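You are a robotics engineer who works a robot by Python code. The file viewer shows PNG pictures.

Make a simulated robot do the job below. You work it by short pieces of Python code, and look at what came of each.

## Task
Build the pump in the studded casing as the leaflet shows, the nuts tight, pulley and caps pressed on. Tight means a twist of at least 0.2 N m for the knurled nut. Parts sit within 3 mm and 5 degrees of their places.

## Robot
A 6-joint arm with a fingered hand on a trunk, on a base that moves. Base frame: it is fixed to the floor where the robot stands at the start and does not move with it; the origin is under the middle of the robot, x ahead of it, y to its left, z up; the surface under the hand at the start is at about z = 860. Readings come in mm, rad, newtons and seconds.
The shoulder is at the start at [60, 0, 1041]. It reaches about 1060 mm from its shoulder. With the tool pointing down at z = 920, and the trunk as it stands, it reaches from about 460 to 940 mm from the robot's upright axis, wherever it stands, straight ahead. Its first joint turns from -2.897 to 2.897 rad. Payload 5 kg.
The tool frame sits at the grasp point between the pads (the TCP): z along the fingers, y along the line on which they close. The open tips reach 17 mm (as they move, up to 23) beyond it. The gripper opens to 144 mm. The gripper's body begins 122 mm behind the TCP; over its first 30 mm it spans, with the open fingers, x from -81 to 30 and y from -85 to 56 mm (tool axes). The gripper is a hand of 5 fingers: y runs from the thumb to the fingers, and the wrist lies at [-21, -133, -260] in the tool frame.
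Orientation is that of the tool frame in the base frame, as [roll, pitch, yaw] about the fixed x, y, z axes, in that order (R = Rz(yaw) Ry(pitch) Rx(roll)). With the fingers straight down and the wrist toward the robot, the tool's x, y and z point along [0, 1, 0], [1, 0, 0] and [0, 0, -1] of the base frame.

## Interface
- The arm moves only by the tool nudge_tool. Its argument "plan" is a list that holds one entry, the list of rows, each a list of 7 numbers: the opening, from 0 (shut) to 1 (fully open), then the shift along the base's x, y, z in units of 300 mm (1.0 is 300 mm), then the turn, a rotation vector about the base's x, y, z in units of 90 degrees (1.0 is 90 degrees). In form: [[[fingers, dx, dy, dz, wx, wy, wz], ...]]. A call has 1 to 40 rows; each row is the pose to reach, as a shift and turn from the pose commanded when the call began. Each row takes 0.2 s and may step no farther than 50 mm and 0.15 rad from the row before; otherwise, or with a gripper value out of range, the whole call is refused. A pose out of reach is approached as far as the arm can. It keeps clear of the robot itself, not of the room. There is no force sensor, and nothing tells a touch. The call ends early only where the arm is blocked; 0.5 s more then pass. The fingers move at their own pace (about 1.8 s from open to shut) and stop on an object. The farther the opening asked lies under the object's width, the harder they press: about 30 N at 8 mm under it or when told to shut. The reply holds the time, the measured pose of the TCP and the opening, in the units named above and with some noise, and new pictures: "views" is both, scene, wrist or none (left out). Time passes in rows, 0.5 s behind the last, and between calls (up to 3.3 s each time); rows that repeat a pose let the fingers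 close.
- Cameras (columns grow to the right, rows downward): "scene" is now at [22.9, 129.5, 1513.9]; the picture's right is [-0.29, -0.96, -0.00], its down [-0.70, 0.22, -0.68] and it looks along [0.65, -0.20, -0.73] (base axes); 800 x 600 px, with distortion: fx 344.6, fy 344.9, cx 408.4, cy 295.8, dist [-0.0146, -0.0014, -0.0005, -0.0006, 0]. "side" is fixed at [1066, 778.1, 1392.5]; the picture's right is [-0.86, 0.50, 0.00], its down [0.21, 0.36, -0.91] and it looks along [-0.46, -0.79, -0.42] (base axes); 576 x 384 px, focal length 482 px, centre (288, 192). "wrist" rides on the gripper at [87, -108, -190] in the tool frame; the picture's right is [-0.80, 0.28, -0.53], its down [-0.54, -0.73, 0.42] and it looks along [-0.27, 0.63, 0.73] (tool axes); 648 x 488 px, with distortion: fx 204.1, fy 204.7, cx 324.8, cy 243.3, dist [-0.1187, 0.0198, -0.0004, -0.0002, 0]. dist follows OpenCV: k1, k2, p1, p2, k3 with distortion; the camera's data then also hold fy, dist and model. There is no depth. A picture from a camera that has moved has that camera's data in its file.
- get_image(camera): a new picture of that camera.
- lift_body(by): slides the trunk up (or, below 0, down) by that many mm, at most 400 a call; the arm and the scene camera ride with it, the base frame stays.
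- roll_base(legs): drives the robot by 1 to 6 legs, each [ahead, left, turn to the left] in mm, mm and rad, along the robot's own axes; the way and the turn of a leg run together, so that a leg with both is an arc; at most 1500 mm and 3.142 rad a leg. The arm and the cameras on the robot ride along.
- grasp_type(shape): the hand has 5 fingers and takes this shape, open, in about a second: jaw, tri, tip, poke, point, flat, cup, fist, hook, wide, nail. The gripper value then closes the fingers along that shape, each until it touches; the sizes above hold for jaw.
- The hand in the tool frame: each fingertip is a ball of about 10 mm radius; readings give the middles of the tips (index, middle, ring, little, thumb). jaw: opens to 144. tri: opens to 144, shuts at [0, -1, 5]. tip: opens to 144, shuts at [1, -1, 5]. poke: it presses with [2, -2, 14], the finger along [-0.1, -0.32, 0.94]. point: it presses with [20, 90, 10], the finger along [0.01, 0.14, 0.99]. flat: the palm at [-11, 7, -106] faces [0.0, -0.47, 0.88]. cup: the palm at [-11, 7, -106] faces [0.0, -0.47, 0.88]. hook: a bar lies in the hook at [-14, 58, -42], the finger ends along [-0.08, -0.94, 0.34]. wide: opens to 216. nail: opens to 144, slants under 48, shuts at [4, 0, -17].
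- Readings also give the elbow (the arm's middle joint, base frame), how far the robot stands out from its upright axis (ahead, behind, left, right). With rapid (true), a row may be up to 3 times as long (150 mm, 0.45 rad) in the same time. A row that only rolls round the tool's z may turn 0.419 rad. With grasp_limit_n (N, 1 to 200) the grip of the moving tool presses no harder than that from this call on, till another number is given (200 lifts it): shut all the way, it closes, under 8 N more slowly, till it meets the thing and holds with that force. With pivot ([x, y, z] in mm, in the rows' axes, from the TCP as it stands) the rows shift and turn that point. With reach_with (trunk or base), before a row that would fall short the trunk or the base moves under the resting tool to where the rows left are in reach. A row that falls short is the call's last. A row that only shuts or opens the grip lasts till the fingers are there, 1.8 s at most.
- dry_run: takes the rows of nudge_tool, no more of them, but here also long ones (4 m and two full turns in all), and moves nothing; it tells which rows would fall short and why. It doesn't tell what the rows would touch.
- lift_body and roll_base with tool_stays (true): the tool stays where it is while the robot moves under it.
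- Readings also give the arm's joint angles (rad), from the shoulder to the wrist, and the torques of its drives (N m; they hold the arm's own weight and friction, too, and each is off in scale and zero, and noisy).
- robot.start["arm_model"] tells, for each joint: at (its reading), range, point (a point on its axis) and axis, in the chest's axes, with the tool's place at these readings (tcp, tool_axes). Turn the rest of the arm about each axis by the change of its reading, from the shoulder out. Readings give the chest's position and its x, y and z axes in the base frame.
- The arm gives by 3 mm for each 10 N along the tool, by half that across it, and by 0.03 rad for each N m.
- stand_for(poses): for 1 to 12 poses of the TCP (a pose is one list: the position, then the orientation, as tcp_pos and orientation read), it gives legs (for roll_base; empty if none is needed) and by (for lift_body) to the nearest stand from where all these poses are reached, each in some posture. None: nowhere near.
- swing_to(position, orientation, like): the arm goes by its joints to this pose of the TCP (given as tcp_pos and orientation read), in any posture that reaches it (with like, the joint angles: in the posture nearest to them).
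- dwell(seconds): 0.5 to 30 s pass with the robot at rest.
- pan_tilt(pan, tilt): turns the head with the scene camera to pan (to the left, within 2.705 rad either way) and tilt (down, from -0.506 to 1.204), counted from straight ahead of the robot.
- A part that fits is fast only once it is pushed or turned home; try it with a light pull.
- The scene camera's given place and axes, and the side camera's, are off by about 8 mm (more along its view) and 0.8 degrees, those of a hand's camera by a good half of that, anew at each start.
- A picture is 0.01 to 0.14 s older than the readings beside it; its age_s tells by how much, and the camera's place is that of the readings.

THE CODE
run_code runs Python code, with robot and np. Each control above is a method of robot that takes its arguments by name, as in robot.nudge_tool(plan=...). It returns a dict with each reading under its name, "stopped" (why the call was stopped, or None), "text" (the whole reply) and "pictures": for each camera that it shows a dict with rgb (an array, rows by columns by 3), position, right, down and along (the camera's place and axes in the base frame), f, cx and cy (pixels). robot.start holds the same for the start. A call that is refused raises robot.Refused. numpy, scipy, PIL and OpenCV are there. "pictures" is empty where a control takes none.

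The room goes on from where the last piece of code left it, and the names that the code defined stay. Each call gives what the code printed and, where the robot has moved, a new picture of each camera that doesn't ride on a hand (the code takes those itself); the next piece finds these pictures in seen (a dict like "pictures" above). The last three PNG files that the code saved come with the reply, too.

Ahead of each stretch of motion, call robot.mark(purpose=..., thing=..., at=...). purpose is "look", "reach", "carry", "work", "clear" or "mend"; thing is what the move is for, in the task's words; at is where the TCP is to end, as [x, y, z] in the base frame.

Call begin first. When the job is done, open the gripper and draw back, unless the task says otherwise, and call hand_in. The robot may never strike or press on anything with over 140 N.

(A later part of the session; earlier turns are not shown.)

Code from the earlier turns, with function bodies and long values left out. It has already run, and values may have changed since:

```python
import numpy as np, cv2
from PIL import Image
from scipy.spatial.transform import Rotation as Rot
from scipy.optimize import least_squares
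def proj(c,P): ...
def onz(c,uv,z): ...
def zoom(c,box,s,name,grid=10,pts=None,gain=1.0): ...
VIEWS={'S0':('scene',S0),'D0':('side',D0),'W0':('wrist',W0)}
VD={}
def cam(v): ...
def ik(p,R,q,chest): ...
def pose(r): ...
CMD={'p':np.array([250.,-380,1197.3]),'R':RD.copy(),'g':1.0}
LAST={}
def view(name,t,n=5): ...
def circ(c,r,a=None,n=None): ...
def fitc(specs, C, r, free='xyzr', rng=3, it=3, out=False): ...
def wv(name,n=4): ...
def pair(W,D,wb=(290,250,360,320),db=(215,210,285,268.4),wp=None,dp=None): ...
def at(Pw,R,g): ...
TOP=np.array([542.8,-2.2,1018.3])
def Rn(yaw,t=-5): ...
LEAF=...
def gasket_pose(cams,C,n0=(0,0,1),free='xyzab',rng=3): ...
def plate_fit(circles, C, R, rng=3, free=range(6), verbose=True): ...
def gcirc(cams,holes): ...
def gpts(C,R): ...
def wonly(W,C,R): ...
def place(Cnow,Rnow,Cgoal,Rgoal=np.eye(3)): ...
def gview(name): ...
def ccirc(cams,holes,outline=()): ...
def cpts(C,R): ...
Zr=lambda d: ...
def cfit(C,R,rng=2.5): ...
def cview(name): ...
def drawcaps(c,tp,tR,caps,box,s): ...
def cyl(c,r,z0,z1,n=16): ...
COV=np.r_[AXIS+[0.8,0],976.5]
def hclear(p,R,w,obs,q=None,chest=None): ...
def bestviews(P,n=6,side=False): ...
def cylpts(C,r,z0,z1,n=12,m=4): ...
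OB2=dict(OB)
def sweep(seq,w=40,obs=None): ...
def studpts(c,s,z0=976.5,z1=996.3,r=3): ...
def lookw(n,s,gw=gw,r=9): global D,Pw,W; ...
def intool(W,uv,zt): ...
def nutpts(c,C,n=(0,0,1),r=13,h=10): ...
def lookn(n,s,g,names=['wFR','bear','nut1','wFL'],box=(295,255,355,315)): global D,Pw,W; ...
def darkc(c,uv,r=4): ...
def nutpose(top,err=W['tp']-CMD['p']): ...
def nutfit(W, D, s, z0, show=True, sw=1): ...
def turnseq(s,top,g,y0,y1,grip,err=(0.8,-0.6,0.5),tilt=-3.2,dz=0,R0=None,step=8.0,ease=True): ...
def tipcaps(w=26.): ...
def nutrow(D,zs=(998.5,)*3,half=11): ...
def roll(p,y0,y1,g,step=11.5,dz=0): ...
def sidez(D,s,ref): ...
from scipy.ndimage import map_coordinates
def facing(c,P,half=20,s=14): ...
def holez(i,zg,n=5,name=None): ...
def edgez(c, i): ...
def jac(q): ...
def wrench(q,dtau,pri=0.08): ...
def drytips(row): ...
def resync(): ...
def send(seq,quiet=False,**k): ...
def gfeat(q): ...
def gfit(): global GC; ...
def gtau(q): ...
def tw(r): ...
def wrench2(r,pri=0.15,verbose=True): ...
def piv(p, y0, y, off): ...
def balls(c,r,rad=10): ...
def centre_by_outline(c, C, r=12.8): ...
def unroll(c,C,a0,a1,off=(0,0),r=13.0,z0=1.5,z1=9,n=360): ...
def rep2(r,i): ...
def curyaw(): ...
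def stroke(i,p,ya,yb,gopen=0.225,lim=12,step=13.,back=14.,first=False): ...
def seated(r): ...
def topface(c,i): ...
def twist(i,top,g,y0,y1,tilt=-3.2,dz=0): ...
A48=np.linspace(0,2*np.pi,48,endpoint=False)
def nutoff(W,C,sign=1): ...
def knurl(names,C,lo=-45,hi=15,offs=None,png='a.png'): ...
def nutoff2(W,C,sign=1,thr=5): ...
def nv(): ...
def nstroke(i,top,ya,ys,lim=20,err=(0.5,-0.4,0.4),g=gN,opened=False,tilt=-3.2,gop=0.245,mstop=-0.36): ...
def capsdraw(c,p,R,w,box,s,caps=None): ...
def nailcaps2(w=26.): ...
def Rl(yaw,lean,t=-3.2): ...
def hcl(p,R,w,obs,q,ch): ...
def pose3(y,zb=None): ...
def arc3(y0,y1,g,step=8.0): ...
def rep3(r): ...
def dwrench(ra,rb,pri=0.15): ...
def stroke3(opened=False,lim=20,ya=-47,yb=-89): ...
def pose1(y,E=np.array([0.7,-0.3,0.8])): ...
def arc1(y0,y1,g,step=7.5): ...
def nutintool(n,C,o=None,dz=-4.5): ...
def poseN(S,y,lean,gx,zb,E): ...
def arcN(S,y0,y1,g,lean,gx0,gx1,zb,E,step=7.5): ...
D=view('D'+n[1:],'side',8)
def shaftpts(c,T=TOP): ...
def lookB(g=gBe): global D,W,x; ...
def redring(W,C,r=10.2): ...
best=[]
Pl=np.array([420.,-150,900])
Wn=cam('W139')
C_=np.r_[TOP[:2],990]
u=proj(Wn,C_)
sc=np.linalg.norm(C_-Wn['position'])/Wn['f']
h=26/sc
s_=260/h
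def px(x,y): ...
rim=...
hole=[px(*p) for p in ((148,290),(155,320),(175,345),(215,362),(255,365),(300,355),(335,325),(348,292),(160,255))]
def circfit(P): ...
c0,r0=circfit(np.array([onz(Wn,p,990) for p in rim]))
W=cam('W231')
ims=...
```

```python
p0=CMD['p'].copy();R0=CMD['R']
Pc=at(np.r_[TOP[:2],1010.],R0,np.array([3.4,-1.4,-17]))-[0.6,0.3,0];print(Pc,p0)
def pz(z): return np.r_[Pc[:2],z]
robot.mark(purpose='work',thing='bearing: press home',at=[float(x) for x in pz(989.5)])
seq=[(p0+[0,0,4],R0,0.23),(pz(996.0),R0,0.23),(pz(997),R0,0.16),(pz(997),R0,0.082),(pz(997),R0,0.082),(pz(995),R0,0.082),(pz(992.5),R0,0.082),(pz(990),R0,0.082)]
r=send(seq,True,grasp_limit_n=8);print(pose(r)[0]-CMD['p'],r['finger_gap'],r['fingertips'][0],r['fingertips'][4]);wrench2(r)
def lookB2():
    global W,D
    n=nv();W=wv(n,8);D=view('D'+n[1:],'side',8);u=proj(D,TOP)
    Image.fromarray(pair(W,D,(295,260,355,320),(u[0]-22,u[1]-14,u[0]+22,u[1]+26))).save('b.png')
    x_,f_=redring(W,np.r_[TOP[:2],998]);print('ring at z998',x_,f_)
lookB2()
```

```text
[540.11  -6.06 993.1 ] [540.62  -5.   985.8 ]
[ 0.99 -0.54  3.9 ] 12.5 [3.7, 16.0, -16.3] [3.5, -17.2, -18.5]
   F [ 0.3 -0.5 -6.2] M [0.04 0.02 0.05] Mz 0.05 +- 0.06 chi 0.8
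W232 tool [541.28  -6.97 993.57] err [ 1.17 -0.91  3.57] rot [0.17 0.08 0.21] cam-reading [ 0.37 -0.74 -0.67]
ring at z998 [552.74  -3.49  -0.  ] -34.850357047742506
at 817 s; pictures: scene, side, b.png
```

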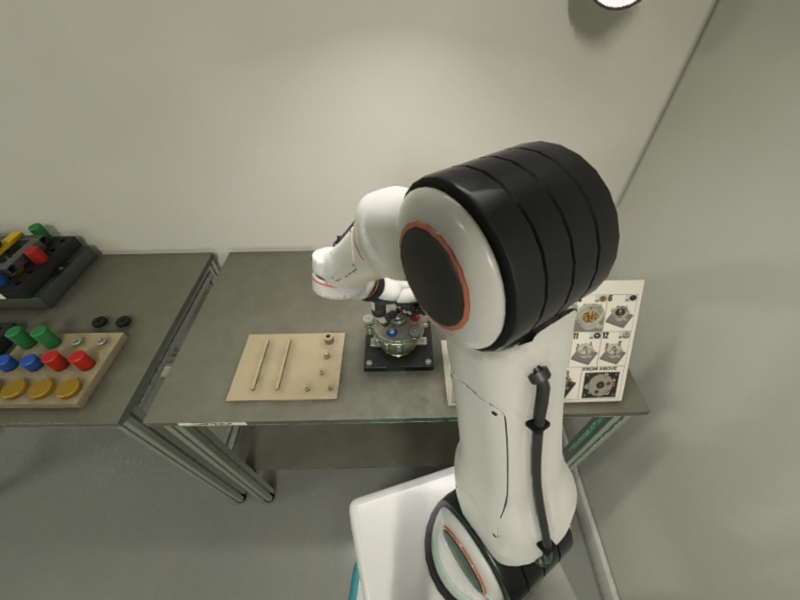

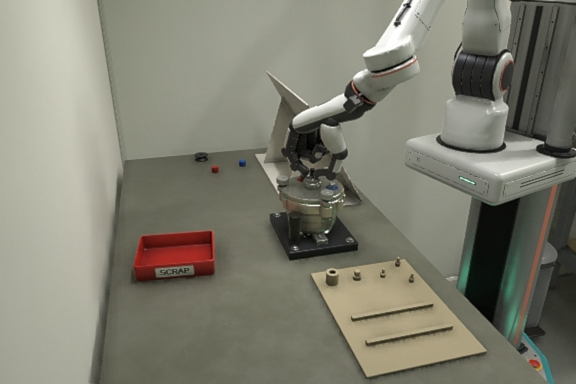

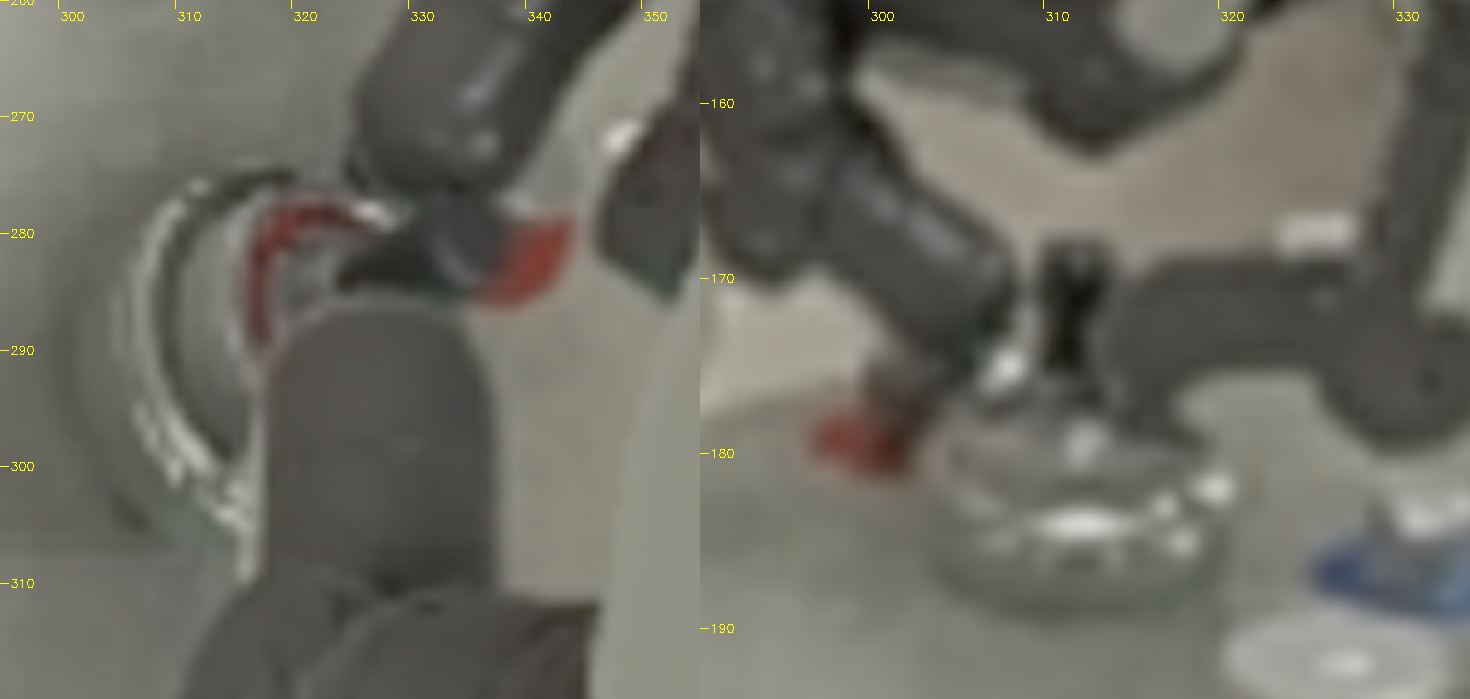

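```python
r=send([(pz(987.5),R0,0.082),(pz(985),R0,0.082)],True,grasp_limit_n=15);print(pose(r)[0],pose(r)[0]-CMD['p'],r['finger_gap'],r['fingertips'][0],r['fingertips'][4]);wrench2(r)
lookB2()
```

```text
[541.3  -6.1 993.5] [ 1.19 -0.04  8.5 ] 13.4 [3.7, 16.0, -16.3] [3.5, -17.1, -18.8]
   F [  1.5   0.5 -14.3] M [-0.03 -0.02  0.08] Mz 0.08 +- 0.06 chi 1.8
W233 tool [541.81  -5.62 993.06] err [1.7  0.45 8.06] rot [ 0.33 -0.41  0.11] cam-reading [ 1.02  0.97 -0.88]
ring at z998 [552.99  -3.    -0.  ] -34.371848301381725
at 818 s; pictures: scene, side, b.png
```

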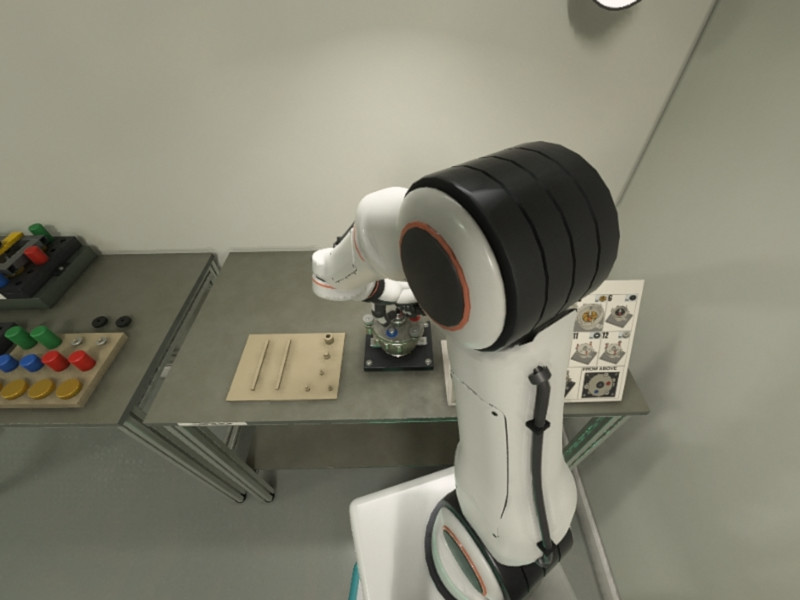

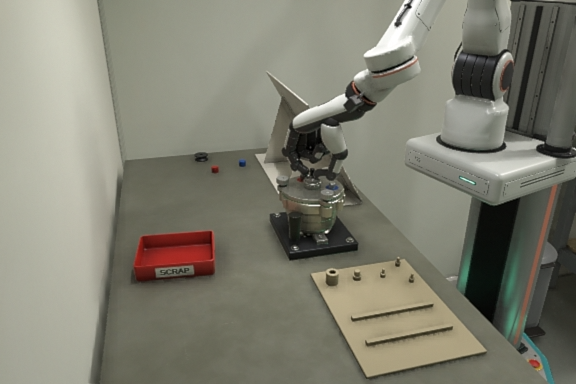

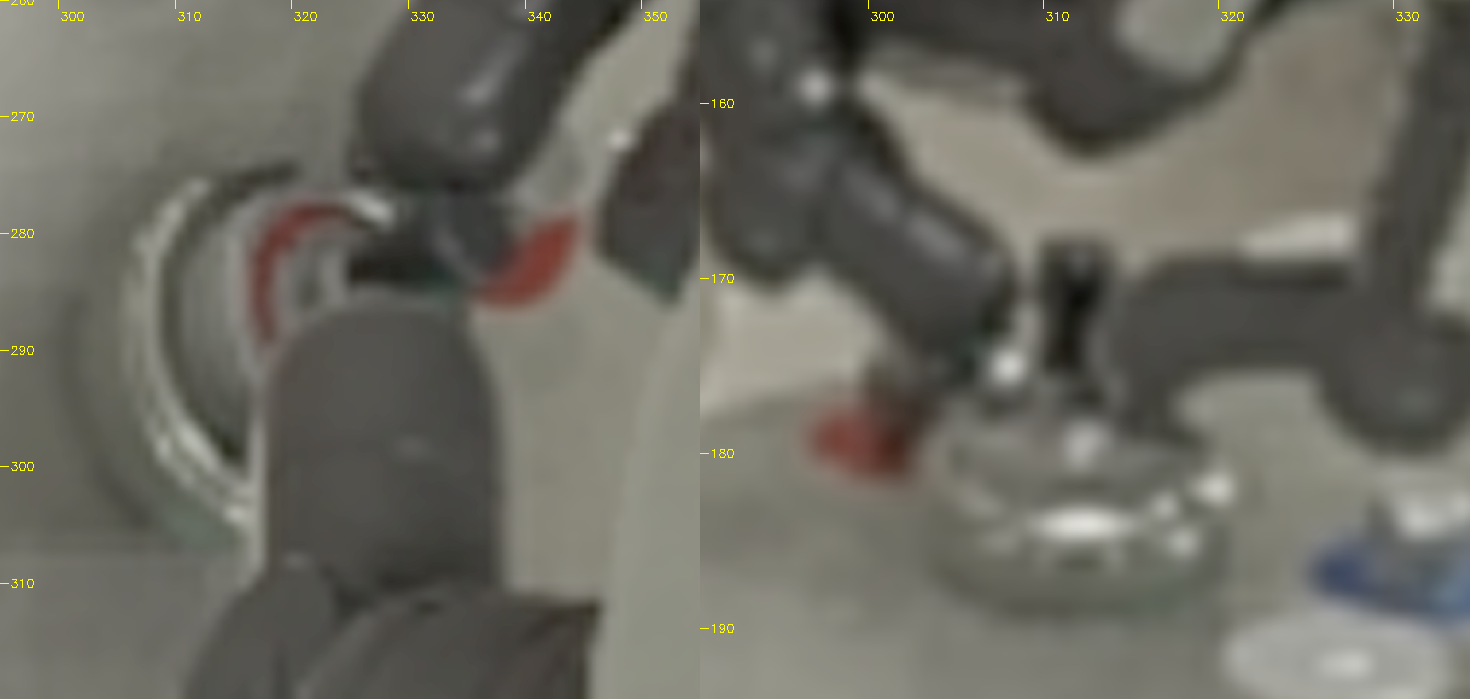

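```python
robot.mark(purpose='clear',thing='bearing',at=[float(x) for x in pz(1022)])
try:
    r=send([(pz(994),R0,0.09),(pz(999),R0,0.14),(pz(1008),R0,0.24),(pz(1018),R0,0.3),(pz(1022),R0,0.3)],True)
    print(pose(r)[0]-CMD['p'],r['finger_gap'])
except RuntimeError as e: print(e)
n=nv();W=wv(n,10);D=view('D'+n[1:],'side',12);u=proj(D,TOP);print(n)
uw=proj(W,np.r_[TOP[:2],995])
Image.fromarray(pair(W,D,(uw[0]-25,uw[1]-25,uw[0]+25,uw[1]+25),(u[0]-15,u[1]-4,u[0]+15,u[1]+26))).save('b.png')
```

```text
[ 0.99 -0.14  0.4 ] 40.3
W234 tool [ 541.15   -5.88 1022.35] err [1.04 0.19 0.35] rot [0.29 0.02 0.21] cam-reading [ 0.09  0.65 -0.1 ]
W234
at 819 s; pictures: scene, side, b.png
```

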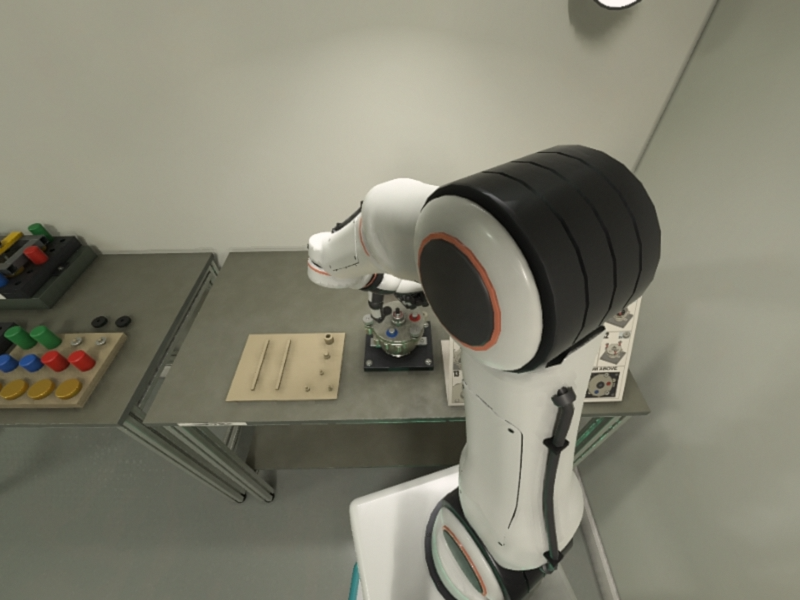

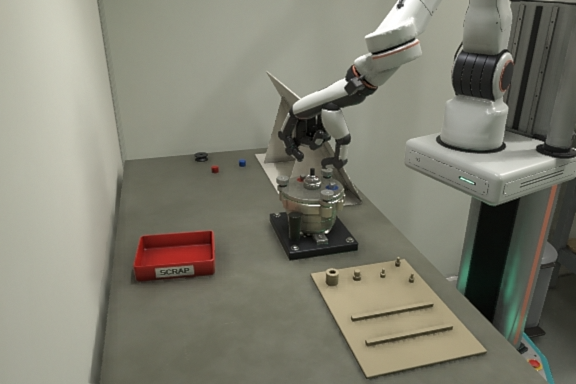

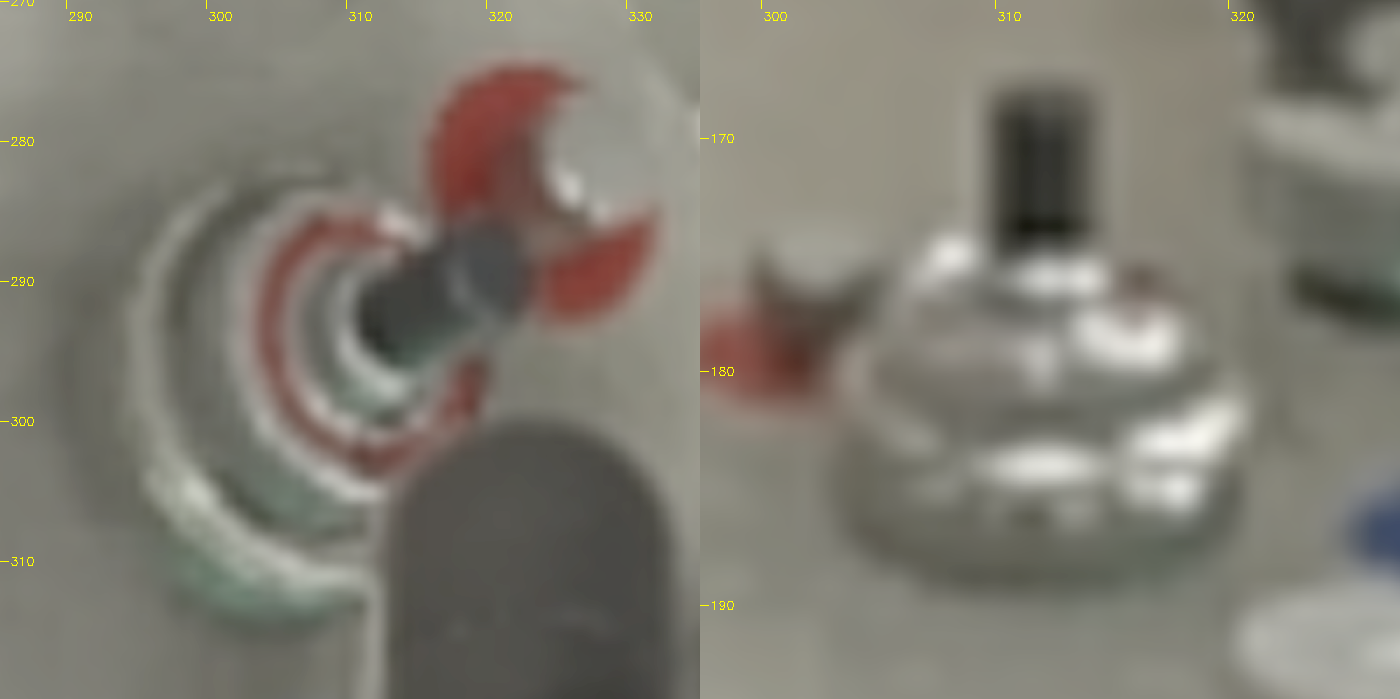

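```python
def ringfit(W,C,amask=None,r=10.05,verbose=True):
    im=W['rgb'].astype(float);G=im[...,1]
    a=np.radians(np.arange(0,360,5.));x=np.r_[C[:2],0,0,r]
    def pts(x,rr=None):
        Rt=Rot.from_rotvec([x[2],x[3],0]).as_matrix();rr=x[4] if rr is None else rr
        return np.r_[x[:2],C[2]]+np.c_[rr*np.cos(a),rr*np.sin(a),0*a]@Rt.T
    red=im[...,0]-0.5*(im[...,1]+im[...,2])
    for it in range(4):
        rs=np.arange(-2.2,2.21,0.1);U=np.array([proj(W,pts(x,x[4]+d)) for d in rs])
        V=map_coordinates(red,[U[...,1],U[...,0]],order=3)-0.35*map_coordinates(G,[U[...,1],U[...,0]],order=3);Vr=map_coordinates(red,[U[...,1],U[...,0]],order=3)
        k=V.argmax(0);ok=(k>2)&(k<len(rs)-3)&(Vr[k,np.arange(len(a))]>16)
        if amask is not None: ok&=amask(np.degrees(a))
        P=U[k,np.arange(len(a))];N=U[-1]-U[0];t=np.roll(U[22],-1,0)-np.roll(U[22],1,0);N=np.c_[t[:,1],-t[:,0]];N/=np.linalg.norm(N,axis=1)[:,None]
        f=lambda x:np.r_[((proj(W,pts(x))-P)*N).sum(1)[ok],(x[4]-r)*2]
        s=least_squares(f,x,loss='cauchy',f_scale=.2);x=s.x
    Cv=np.linalg.inv(s.jac.T@s.jac)*np.median(np.abs(s.fun))**2*2.2
    print('centre',x[:2].round(2),'tilt deg',np.degrees(x[2:4]).round(1),'+-',np.degrees(np.sqrt(np.diag(Cv))[2:4]).round(1),'r %.2f'%x[4],'n',ok.sum())
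    return x,P[ok]
ims=[]
for n,C_ in (('W225',np.array([709.4,115.7,871])),('W226',np.array([711.4,115.7,871])),('W228',np.array([542.1,-2.1,1034.6])),('W231',np.array([542.3,-1.7,998.5])),('W234',np.array([542.6,-1.7,998.5]))):
    Wn=cam(n);print(n,end=' ');x_,P_=ringfit(Wn,C_);u=proj(Wn,C_);ims.append(zoom(Wn,(u[0]-15,u[1]-15,u[0]+15,u[1]+15),10,None,grid=0,gain=1.3,pts=P_)[:299,:299])
Image.fromarray(np.hstack(ims)).save('a.png')
```

```text
W225 centre [709.56 115.82] tilt deg [-0.1 -0. ] +- [0.6 0.6] r 9.98 n 65
W226 centre [711.46 115.49] tilt deg [-0.7 -0. ] +- [0.5 0.4] r 10.00 n 62
W228 centre [542.28  -2.44] tilt deg [1.9 1.1] +- [0.6 0.5] r 10.04 n 50
W231 centre [542.22  -1.86] tilt deg [ 1.4 -1. ] +- [0.7 0.5] r 10.16 n 49
W234 centre [542.8   -1.67] tilt deg [ 1.5 -2.7] +- [0.8 0.7] r 9.95 n 59
at 819 s; pictures: a.png
```

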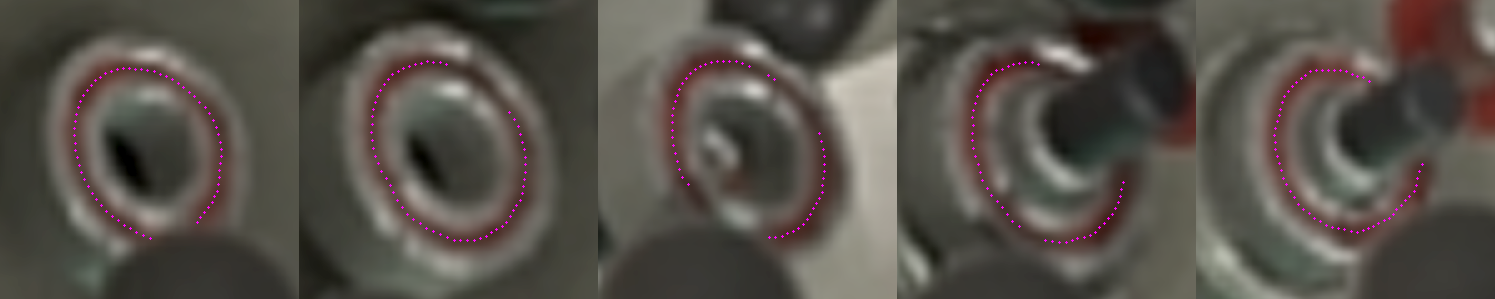

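```python
res=[]
for n in ('W139','W140','W141','W146','W160'):
    Wn=cam(n);v=Wn['position']-np.r_[COV[:2],990];az=np.degrees(np.arctan2(v[1],v[0]));el=np.degrees(np.arctan2(v[2],np.hypot(*v[:2])))
    print(n,'az',az.round(),'el',el.round(),'dist',np.linalg.norm(v).round(),n in VD,VD.get(n))
ims=[]
for n in ('W139','W140','W141'):
    Wn=cam(n);C_=np.r_[TOP[:2],990];u=proj(Wn,C_);sc=np.linalg.norm(C_-Wn['position'])/Wn['f'];h=32/sc
    ims.append(zoom(Wn,(u[0]-h,u[1]-h,u[0]+h,u[1]+h),260/h+1e-6,None,grid=0,gain=1.2)[:520,:520])
Image.fromarray(np.hstack(ims)).save('a.png')
Wn=cam('W139');u=proj(Wn,np.r_[TOP[:2],990]);print(u);zoom(Wn,(u[0]-75,u[1]-60,u[0]+75,u[1]+70),9,'b.png')
Wn=cam('W226');zoom(Wn,(308,265,348,305),22,'c.png',gain=1.8,pts=np.vstack([proj(Wn,circ(np.array([711.46,115.49,z]),14,A48)) for z in (871,860.4)]))
```

```text
W139 az 100.0 el 58.0 dist 84.0 False None
W140 az 100.0 el 49.0 dist 68.0 False None
W141 az 100.0 el 60.0 dist 89.0 False None
W146 az -41.0 el 66.0 dist 217.0 True [ 0.95 -0.26  0.12  0.2   0.05 -0.36]
W160 az 71.0 el 68.0 dist 233.0 True [ 0.17  0.07 -0.05 -0.24  0.16  0.37]
[163.13 226.19]
at 819 s; pictures: a.png, b.png, c.png
```

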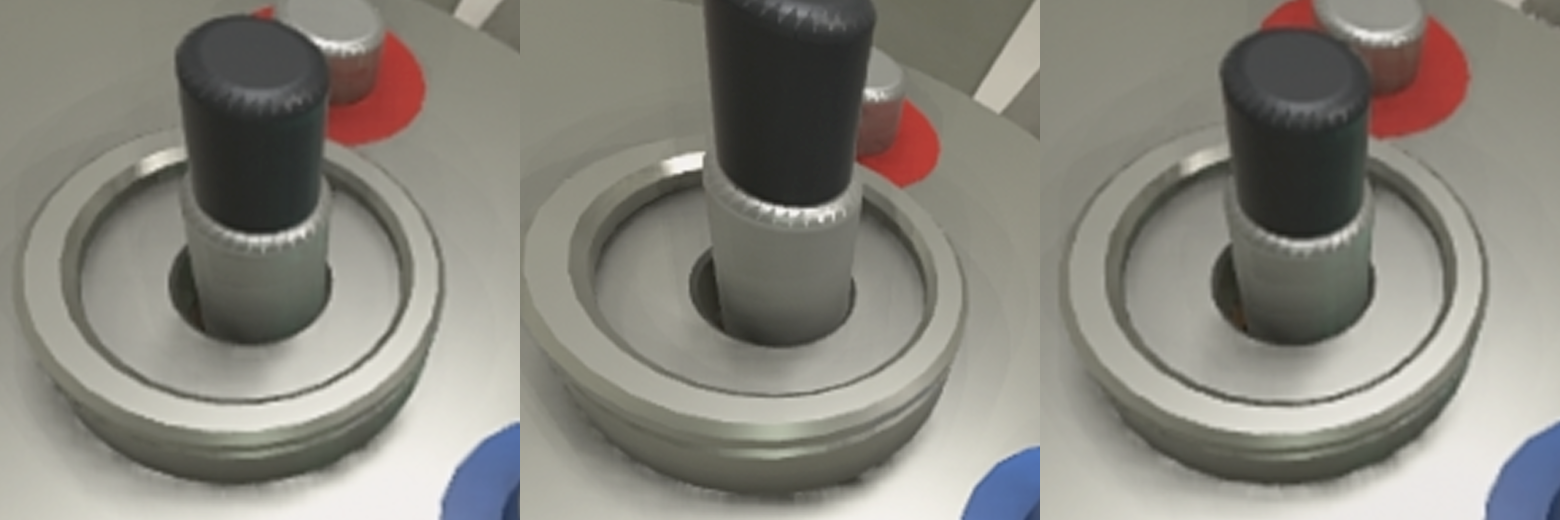

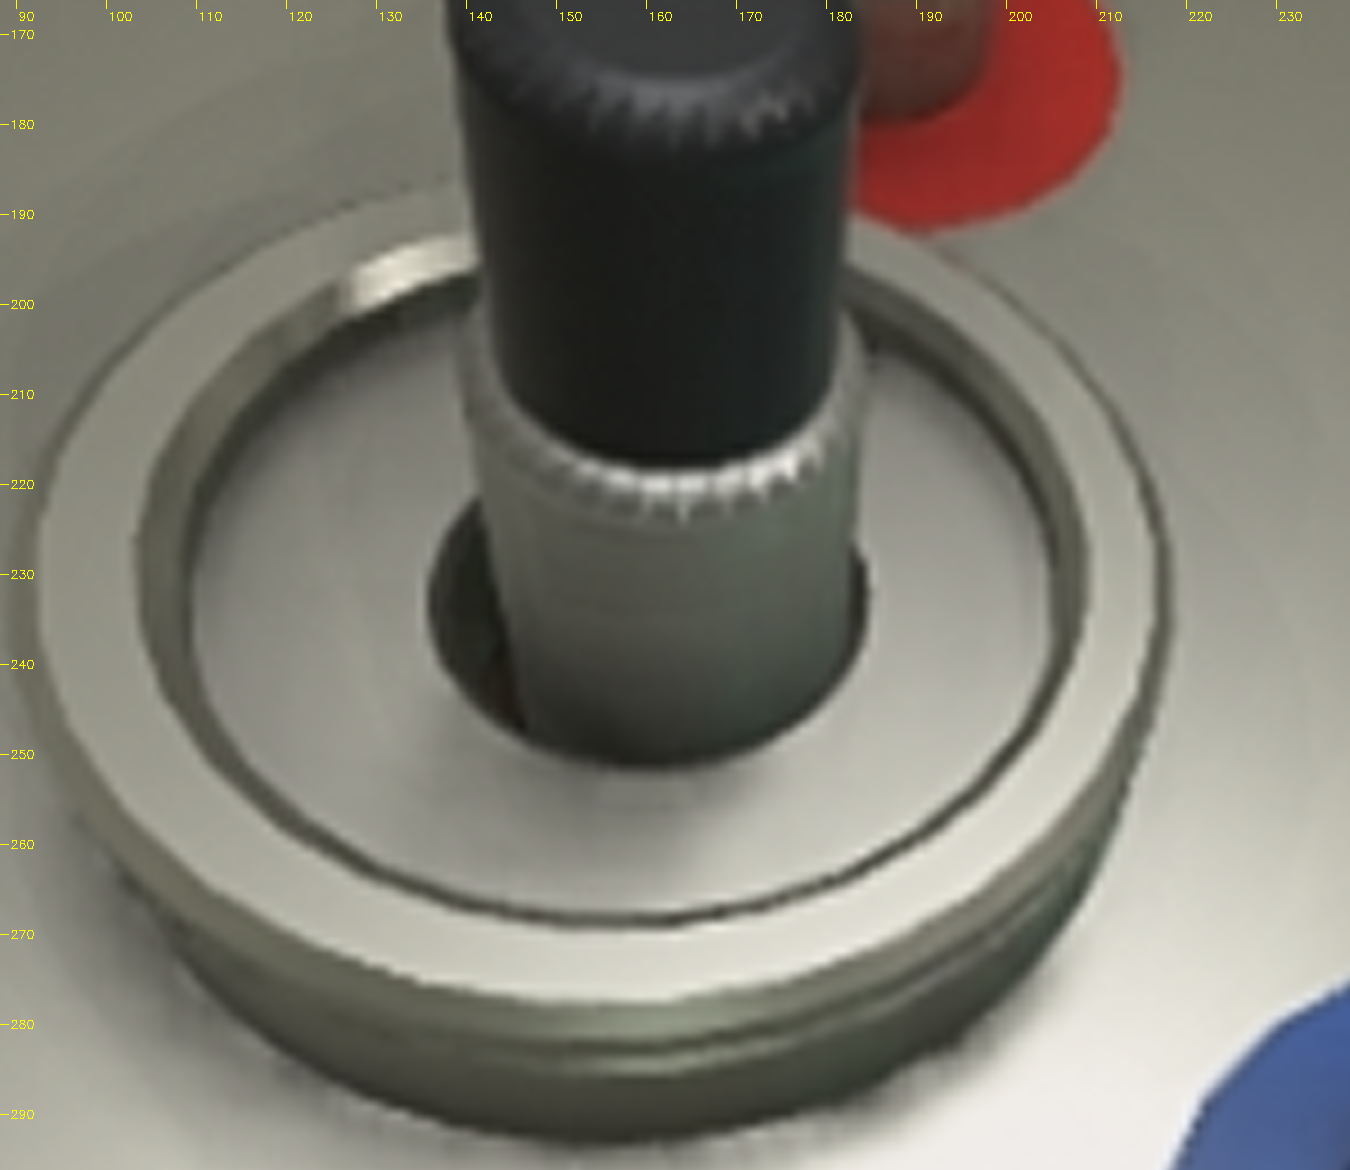

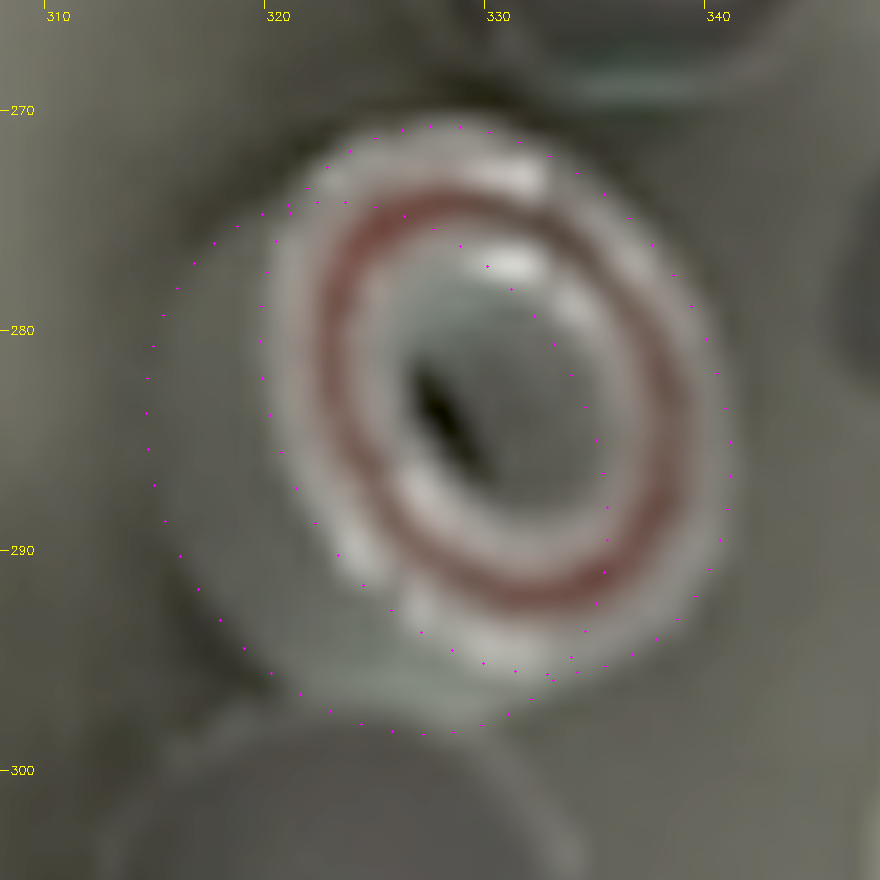

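```python
Wn=cam('W139');o_=u-np.array([75,60]);px=lambda x,y:o_+np.array([x,y])/9
inner=[px(*p) for p in ((135,550),(160,440),(210,360),(280,305),(400,248),(460,232),(880,280),(960,335),(1040,425),(1085,530),(1090,600),(1060,700),(990,800),(900,865),(780,910),(650,928),(520,922),(400,893),(290,840),(200,760),(150,660))]
hole=[px(*p) for p in ((427,600),(440,545),(470,505),(440,660),(480,712),(540,748),(650,769),(740,755),(810,715),(855,655),(870,595),(860,545))]
outer=[px(*p) for p in ((38,560),(50,680),(110,800),(210,895),(400,975),(600,1003),(800,970),(960,895),(1080,780),(1145,660),(1155,560),(1120,430),(1040,330),(70,440),(150,335))]
Pi=np.array([onz(Wn,p,990) for p in inner]);c0,r0=circfit(Pi);print('inner rim',c0,r0,np.std(np.linalg.norm(Pi[:,:2]-c0,axis=1)));print('outer',circfit(np.array([onz(Wn,p,990) for p in outer])))
for z in (989,988,987,986,985): c1,r1=circfit(np.array([onz(Wn,p,z) for p in hole]));print(z,(c1-c0).round(2),round(r1,2))
W=cam('W234');ims=[]
xr=fitc([(W,-1,'g',(10,150))],np.r_[542.8,-1.7,990],19.0,free='xy',rng=1.2)
for z in (990,):
    pts=np.vstack([proj(W,circ(np.r_[542.8,-1.67,998.5],14,A48)),proj(W,circ(np.r_[542.8,-1.67,z],r0,A48)),proj(W,circ(np.r_[542.8,-1.67,z],18.2,A48))])
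    ims=[zoom(W,(288,277,328,317),19,None,gain=1.3,pts=pts),zoom(W,(288,277,328,317),19,None,gain=1.3)]
Image.fromarray(np.hstack(ims)).save('a.png')
D=cam('D234');pts=np.vstack([proj(D,circ(np.r_[543.2,-1.8,998.5],14,A48)),proj(D,circ(np.r_[543.2,-1.8,990],18.2,A48)),proj(D,circ(np.r_[543.2,-1.8,976.7],19,A48)),proj(D,circ(np.r_[543.2,-1.8,1018],4.7,A48[::3]))])
Image.fromarray(np.hstack([zoom(D,(298,164,326,192),26,None,pts=pts),zoom(cam('D228'),(298,164,326,192),26,None,pts=pts)])).save('b.png')
```

```text
inner rim [543.6   -2.06] 15.55771545551661 0.13803072712421188
outer (array([543.55,  -2.13]), np.float64(18.069457341211695))
989 [-0.38  1.66] 7.27
988 [-0.27  1.08] 7.37
987 [-0.17  0.49] 7.47
986 [-0.07 -0.09] 7.57
985 [ 0.04 -0.67] 7.67
circle [542.5  -2.  990.   19. ] n [29] res 0.19
at 819 s; pictures: a.png, b.png
```

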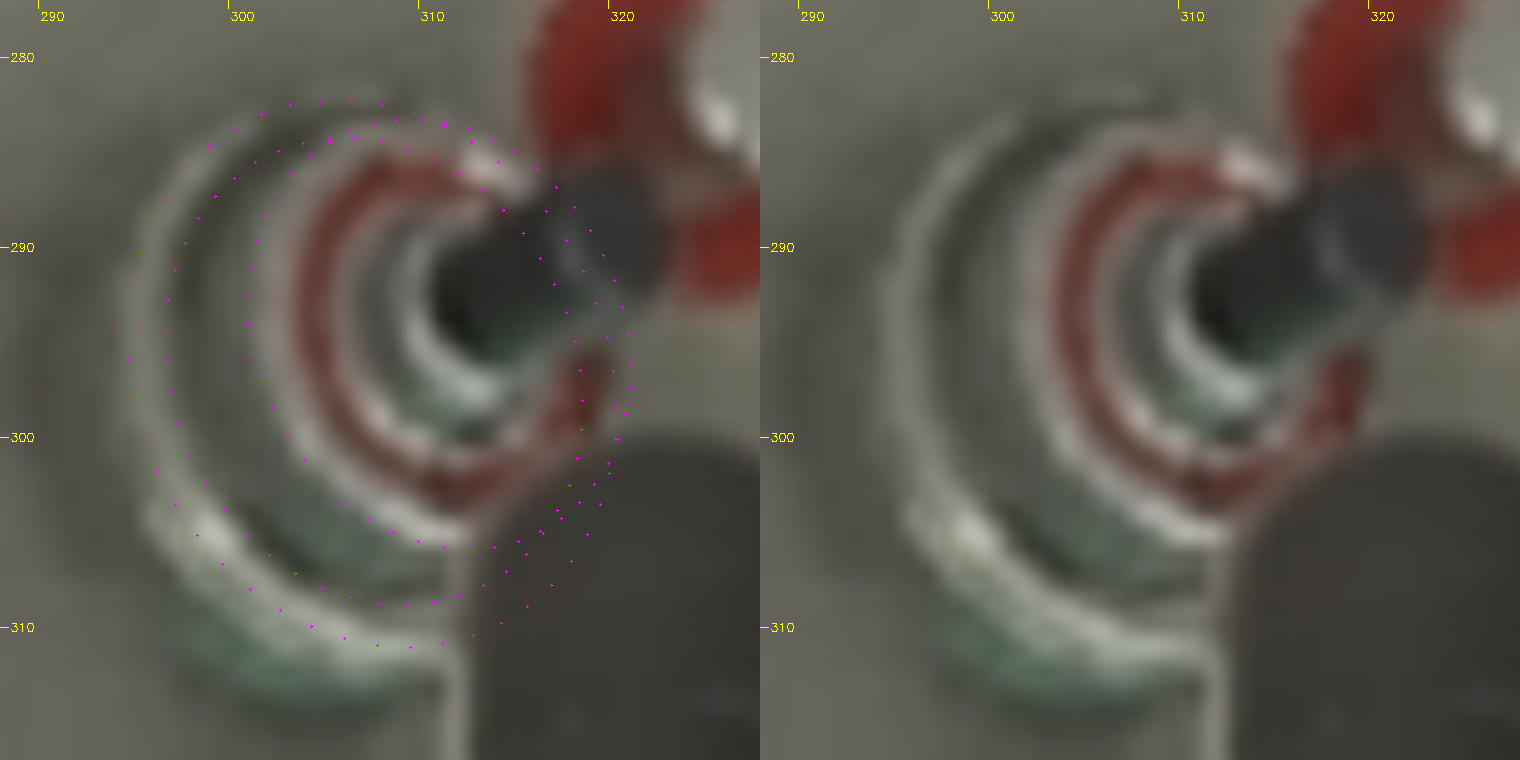

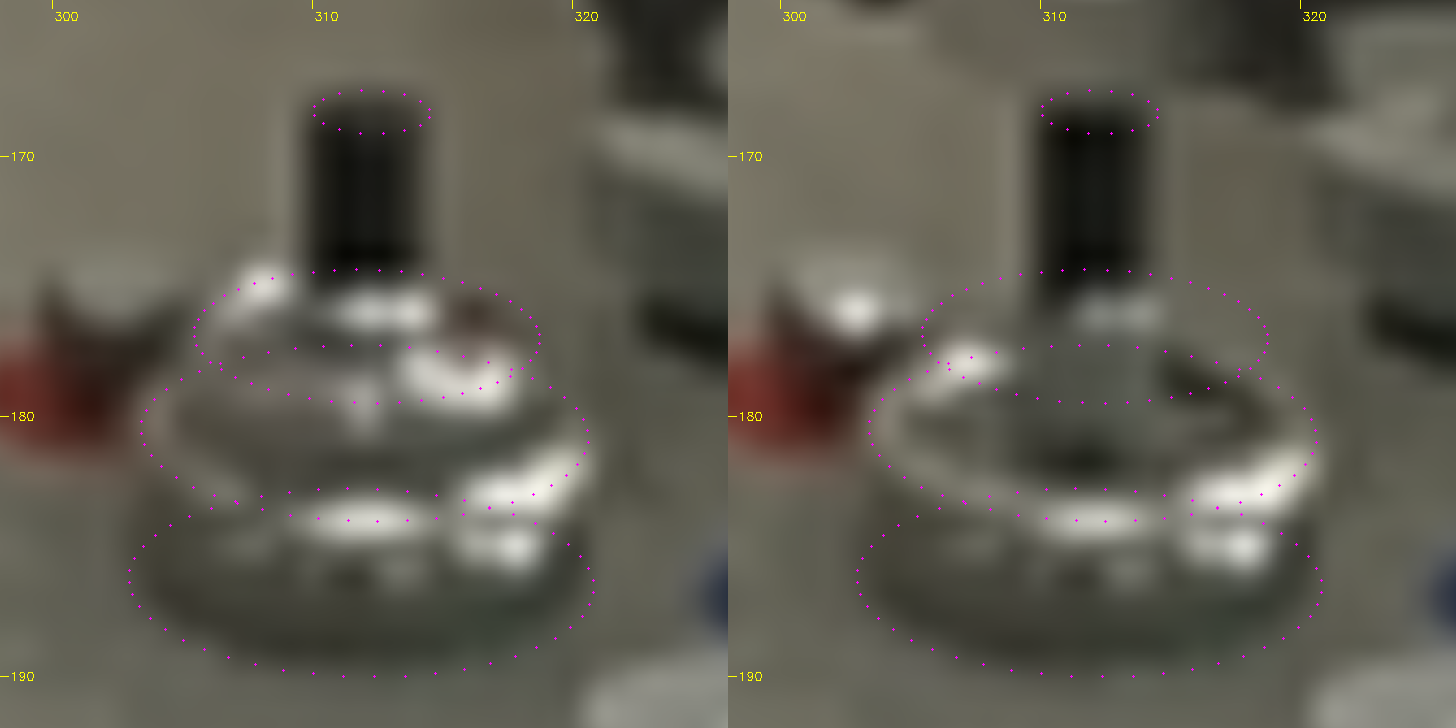

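```python
PU=np.array([577.4,-575.8,876.]);RC=np.array([581.6,-456.0,875.]);BC=np.array([491.3,-461.0,876.])
bv=bestviews(PU,8);print(bv)
def crop(n,P,half=32,size=380,gain=1.8):
    c=cam(n);u=proj(c,P);e=np.linalg.norm(proj(c,P+np.array(c['right'])*1.0)-u);h=half*e
    return zoom(c,(u[0]-h,u[1]-h,u[0]+h,u[1]+h),size/2/h+1e-3,None,grid=0,gain=gain)[:size,:size]
nm=[b[1] if not isinstance(b,str) else b for b in bv][:4]
Image.fromarray(np.vstack([np.hstack([crop(n,P_-[0,0,7]) for n in nm]) for P_ in (PU,RC,BC)])).save('a.png')
```

```text
[(np.float64(1.2), 64, 'W81'), (np.float64(1.08), 67, 'W82'), (np.float64(1.05), 67, 'W80'), (np.float64(1.03), 29, 'W133'), (np.float64(1.02), 29, 'W132'), (np.float64(0.73), 28, 'W185'), (np.float64(0.7), 28, 'W184'), (np.float64(0.69), 28, 'W174'), (np.float64(0.65), 15, 'W140'), (np.float64(0.61), 29, 'W34'), (np.float64(0.61), 17, 'W139'), (np.float64(0.6), 30, 'W74'), (np.float64(0.6), 29, 'W75'), (np.float64(0.6), 17, 'W141'), (np.float64(0.58), 32, 'W76'), (np.float64(0.58), 29, 'W38'), (np.float64(0.57), 34, 'W73'), (np.float64(0.51), 27, 'W189'), (np.float64(0.5), 27, 'W194'), (np.float64(0.49), 27, 'W193'), (np.float64(0.48), 26, 'W224'), (np.float64(0.47), 26, 'W173'), (np.float64(0.45), 26, 'W183'), (np.float64(0.45), 26, 'W179'), (np.float64(0.45), 11, 'W55'), (np.float64(0.45), 11, 'W53'), (np.float64(0.45), 11, 'W52'), (np.float64(0.44), 26, 'W125'), (np.float64(0.44), 11, 'W56'), (np.float64(0.44), 11, 'W50'), (np.float64(0.43), 27, 'W124'), (np.float64(0.43), 26, 'W192'), (np.float64(0.43), 26, 'W188'), (np.float64(0.43), 12, 'W57'), (np.float64(0.43), 12, 'W54'), (np.float64(0.43), 12, 'W51'), (np.float64(0.42), 26, 'W172'), (np.float64(0.42), 12, 'W59'), (np.float64(0.42), 12, 'W58'), (np.float64(0.42), 12, 'W49'),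 (np.float64(0.4), 25, 'W223'), (np.float64(0.4), 25, 'W178'), (np.float64(0.39), 22, 'W137'), (np.float64(0.38), 25, 'W171'), (np.float64(0.38), 24, 'W136'), (np.float64(0.37), 24, 'W177'), (np.float64(0.37), 23, 'W106'), (np.float64(0.36), 24, 'W170'), (np.float64(0.36), 24, 'W169'), (np.float64(0.35), 43, 'W1'), (np.float64(0.35), 26, 'W168'), (np.float64(0.35), 24, 'W222'), (np.float64(0.35), 24, 'W220'), (np.float64(0.35), 24, 'W182'), (np.float64(0.35), 24, 'W176'), (np.float64(0.35), 24, 'W175'), (np.float64(0.34), 24, 'W191'), (np.float64(0.34), 24, 'W187'), (np.float64(0.34), 21, 'W204'), (np.float64(0.34), 21, 'W202'), (np.float64(0.34), 21, 'W200'), (np.float64(0.34), 21, 'W199'), (np.float64(0.34), 20, 'W201'), (np.float64(0.33), 21, 'W203'), (np.float64(0.33), 20, 'W207'), (np.float64(0.32), 24, 'W142'), (np.float64(0.32), 23, 'W143'), (np.float64(0.31), 27, 'W160'), (np.float64(0.31), 23, 'W221'), (np.float64(0.31), 23, 'W219'), (np.float64(0.31), 23, 'W181'), (np.float64(0.31), 23, 'W180'), (np.float64(0.3), 25, 'W218'), (np.float64(0.3), 23, 'W190'), (np.float64(0.3), 23, 'W186'), (np.float64(0.3), 23, 'W131'), (np.float64(0.3), 23, 'W130'), (np.float64(0.3), 20, 'W206'), (np.float64(0.29), 24, 'W129'), (np.float64(0.29), 24, 'W128'), (np.float64(0.29), 21, 'W21'), (np.float64(0.29), 21, 'W20'), (np.float64(0.29), 20, 'W198'), (np.float64(0.28), 25, 'W95'), (np.float64(0.28), 24, 'W96'), (np.float64(0.28), 23, 'W97'), (np.float64(0.28), 23, 'W233'), (np.float64(0.28), 23, 'W230'), (np.float64(0.28), 22, 'W98'), (np.float64(0.28), 22, 'W231'), (np.float64(0.28), 19, 'W205'), (np.float64(0.26), 19, 'W214'), (np.float64(0.26), 19, 'W211'), (np.float64(0.26), 19, 'W210'), (np.float64(0.23), 11, 'W92'), (np.float64(0.22), 13, 'W91'), (np.float64(0.22), 12, 'W94'),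 (np.float64(0.22), 11, 'W93')]
Traceback (most recent call last):
  File "code296", line 7, in <module>
    Image.fromarray(np.vstack([np.hstack([crop(n,P_-[0,0,7]) for n in nm]) for P_ in (PU,RC,BC)])).save('a.png')
                                          ~~~~^^^^^^^^^^^^^^
  File "code296", line 4, in crop
    c=cam(n);u=proj(c,P);e=np.linalg.norm(proj(c,P+np.array(c['right'])*1.0)-u);h=half*e
  File "code5", line 16, in cam
    t,c=VIEWS[v]; return corr(c,CAL[t]+VD.get(v,0))
        ~~~~~^^^
KeyError: 64
at 819 s; pictures: none, as the robot has not moved
```

```python
nm=['W81','W133','W185','W140']
Image.fromarray(np.vstack([np.hstack([crop(n,P_-[0,0,7]) for n in nm]) for P_ in (PU,RC,BC)])).save('a.png')
for n in nm: v=cam(n)['position']-PU;print(n,np.linalg.norm(v).round(),np.degrees(np.arctan2(v[2],np.hypot(*v[:2]))).round())
```

```text
W81 189.0 64.0
W133 593.0 29.0
W185 599.0 28.0
W140 641.0 15.0
at 819 s; pictures: a.png
```

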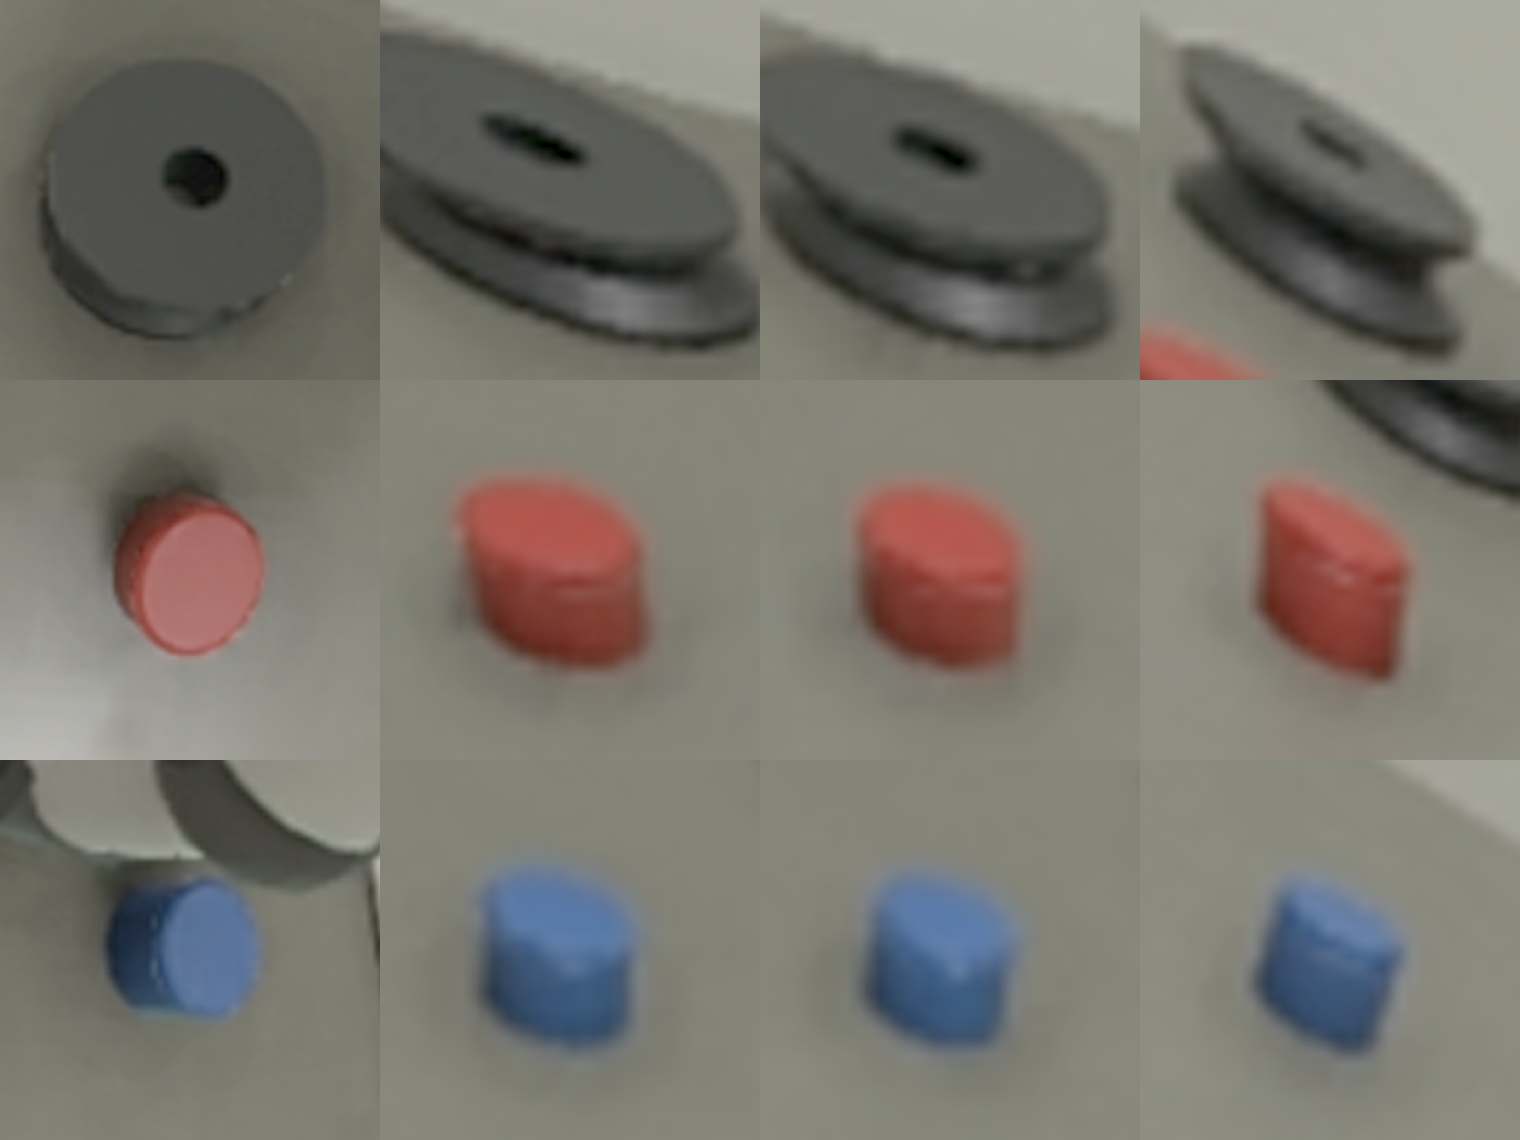

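```python
Wn=cam('W81')
xp=fitc([(Wn,1,'g',(0,360))],PU,21,free='xyr',rng=3);xh=fitc([(Wn,1,'g',(0,360))],xp[:3],5,free='xyr',rng=2)
xr=fitc([(Wn,-1,'r',(0,360))],RC,10,free='xyr',rng=2);xb=fitc([(Wn,-1,'b',(0,360))],BC,10,free='xyr',rng=2)
ims=[]
for x_,rs in((xp,(xp[3],xh[3])),(xr,(xr[3],)),(xb,(xb[3],))):
    u=proj(Wn,x_[:3]);pts=np.vstack([proj(Wn,circ(x_[:3],q_,A48)) for q_ in rs]+[proj(Wn,circ(np.r_[x_[:2],860.3],rs[0],A48[::2]))])
    ims.append(zoom(Wn,(u[0]-34,u[1]-34,u[0]+34,u[1]+34),7.5,None,grid=0,gain=1.6,pts=pts)[:500,:500])
Image.fromarray(np.hstack(ims)).save('a.png')
OB2['rcap']=cylpts(np.r_[RC[:2],0],11,861,876);OB2['bcap']=cylpts(np.r_[BC[:2],0],11,861,876)
ch=np.array(LAST['chest position'])
for y in (-80,-95,-110,-125):
    R=Rn(y,-3.2);p=at(PU,R,np.array([3.3,-1.4,-20.8]));q,e=ik(p,R,np.array(LAST['joint angles']),ch);print(y,{k:v for k,v in hcl(p,R,47,OB2,q,ch).items() if v[0]<150},q.round(2),round(e,1))
```

```text
circle [ 578.05 -575.28  876.     20.84] n [54] res 0.12
circle [ 578.11 -575.08  876.      5.07] n [90] res 0.09
circle [ 581.96 -456.1   875.     10.45] n [90] res 0.11
circle [ 492.48 -461.63  876.     10.28] n [90] res 0.1
-80 {'leaf': (36, 20), 'rcap': (39, 1), 'bcap': (69, 2)} [ 0.75  0.93  0.    1.36 -1.17  0.54  1.37] 0.0
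-95 {'leaf': (52, 20), 'rcap': (36, 1), 'bcap': (80, 2)} [ 0.71  0.99  0.    1.25 -1.17  0.81  1.44] 0.0
-110 {'leaf': (61, 20), 'rcap': (41, 1), 'bcap': (88, 12)} [ 0.67  1.08  0.    1.08 -1.16  1.09  1.47] 0.0
-125 {'leaf': (51, 19), 'rcap': (52, 1), 'bcap': (80, 12)} [ 0.65  1.22  0.    0.81 -1.17  1.42  1.45] 0.0
at 819 s; pictures: a.png
```

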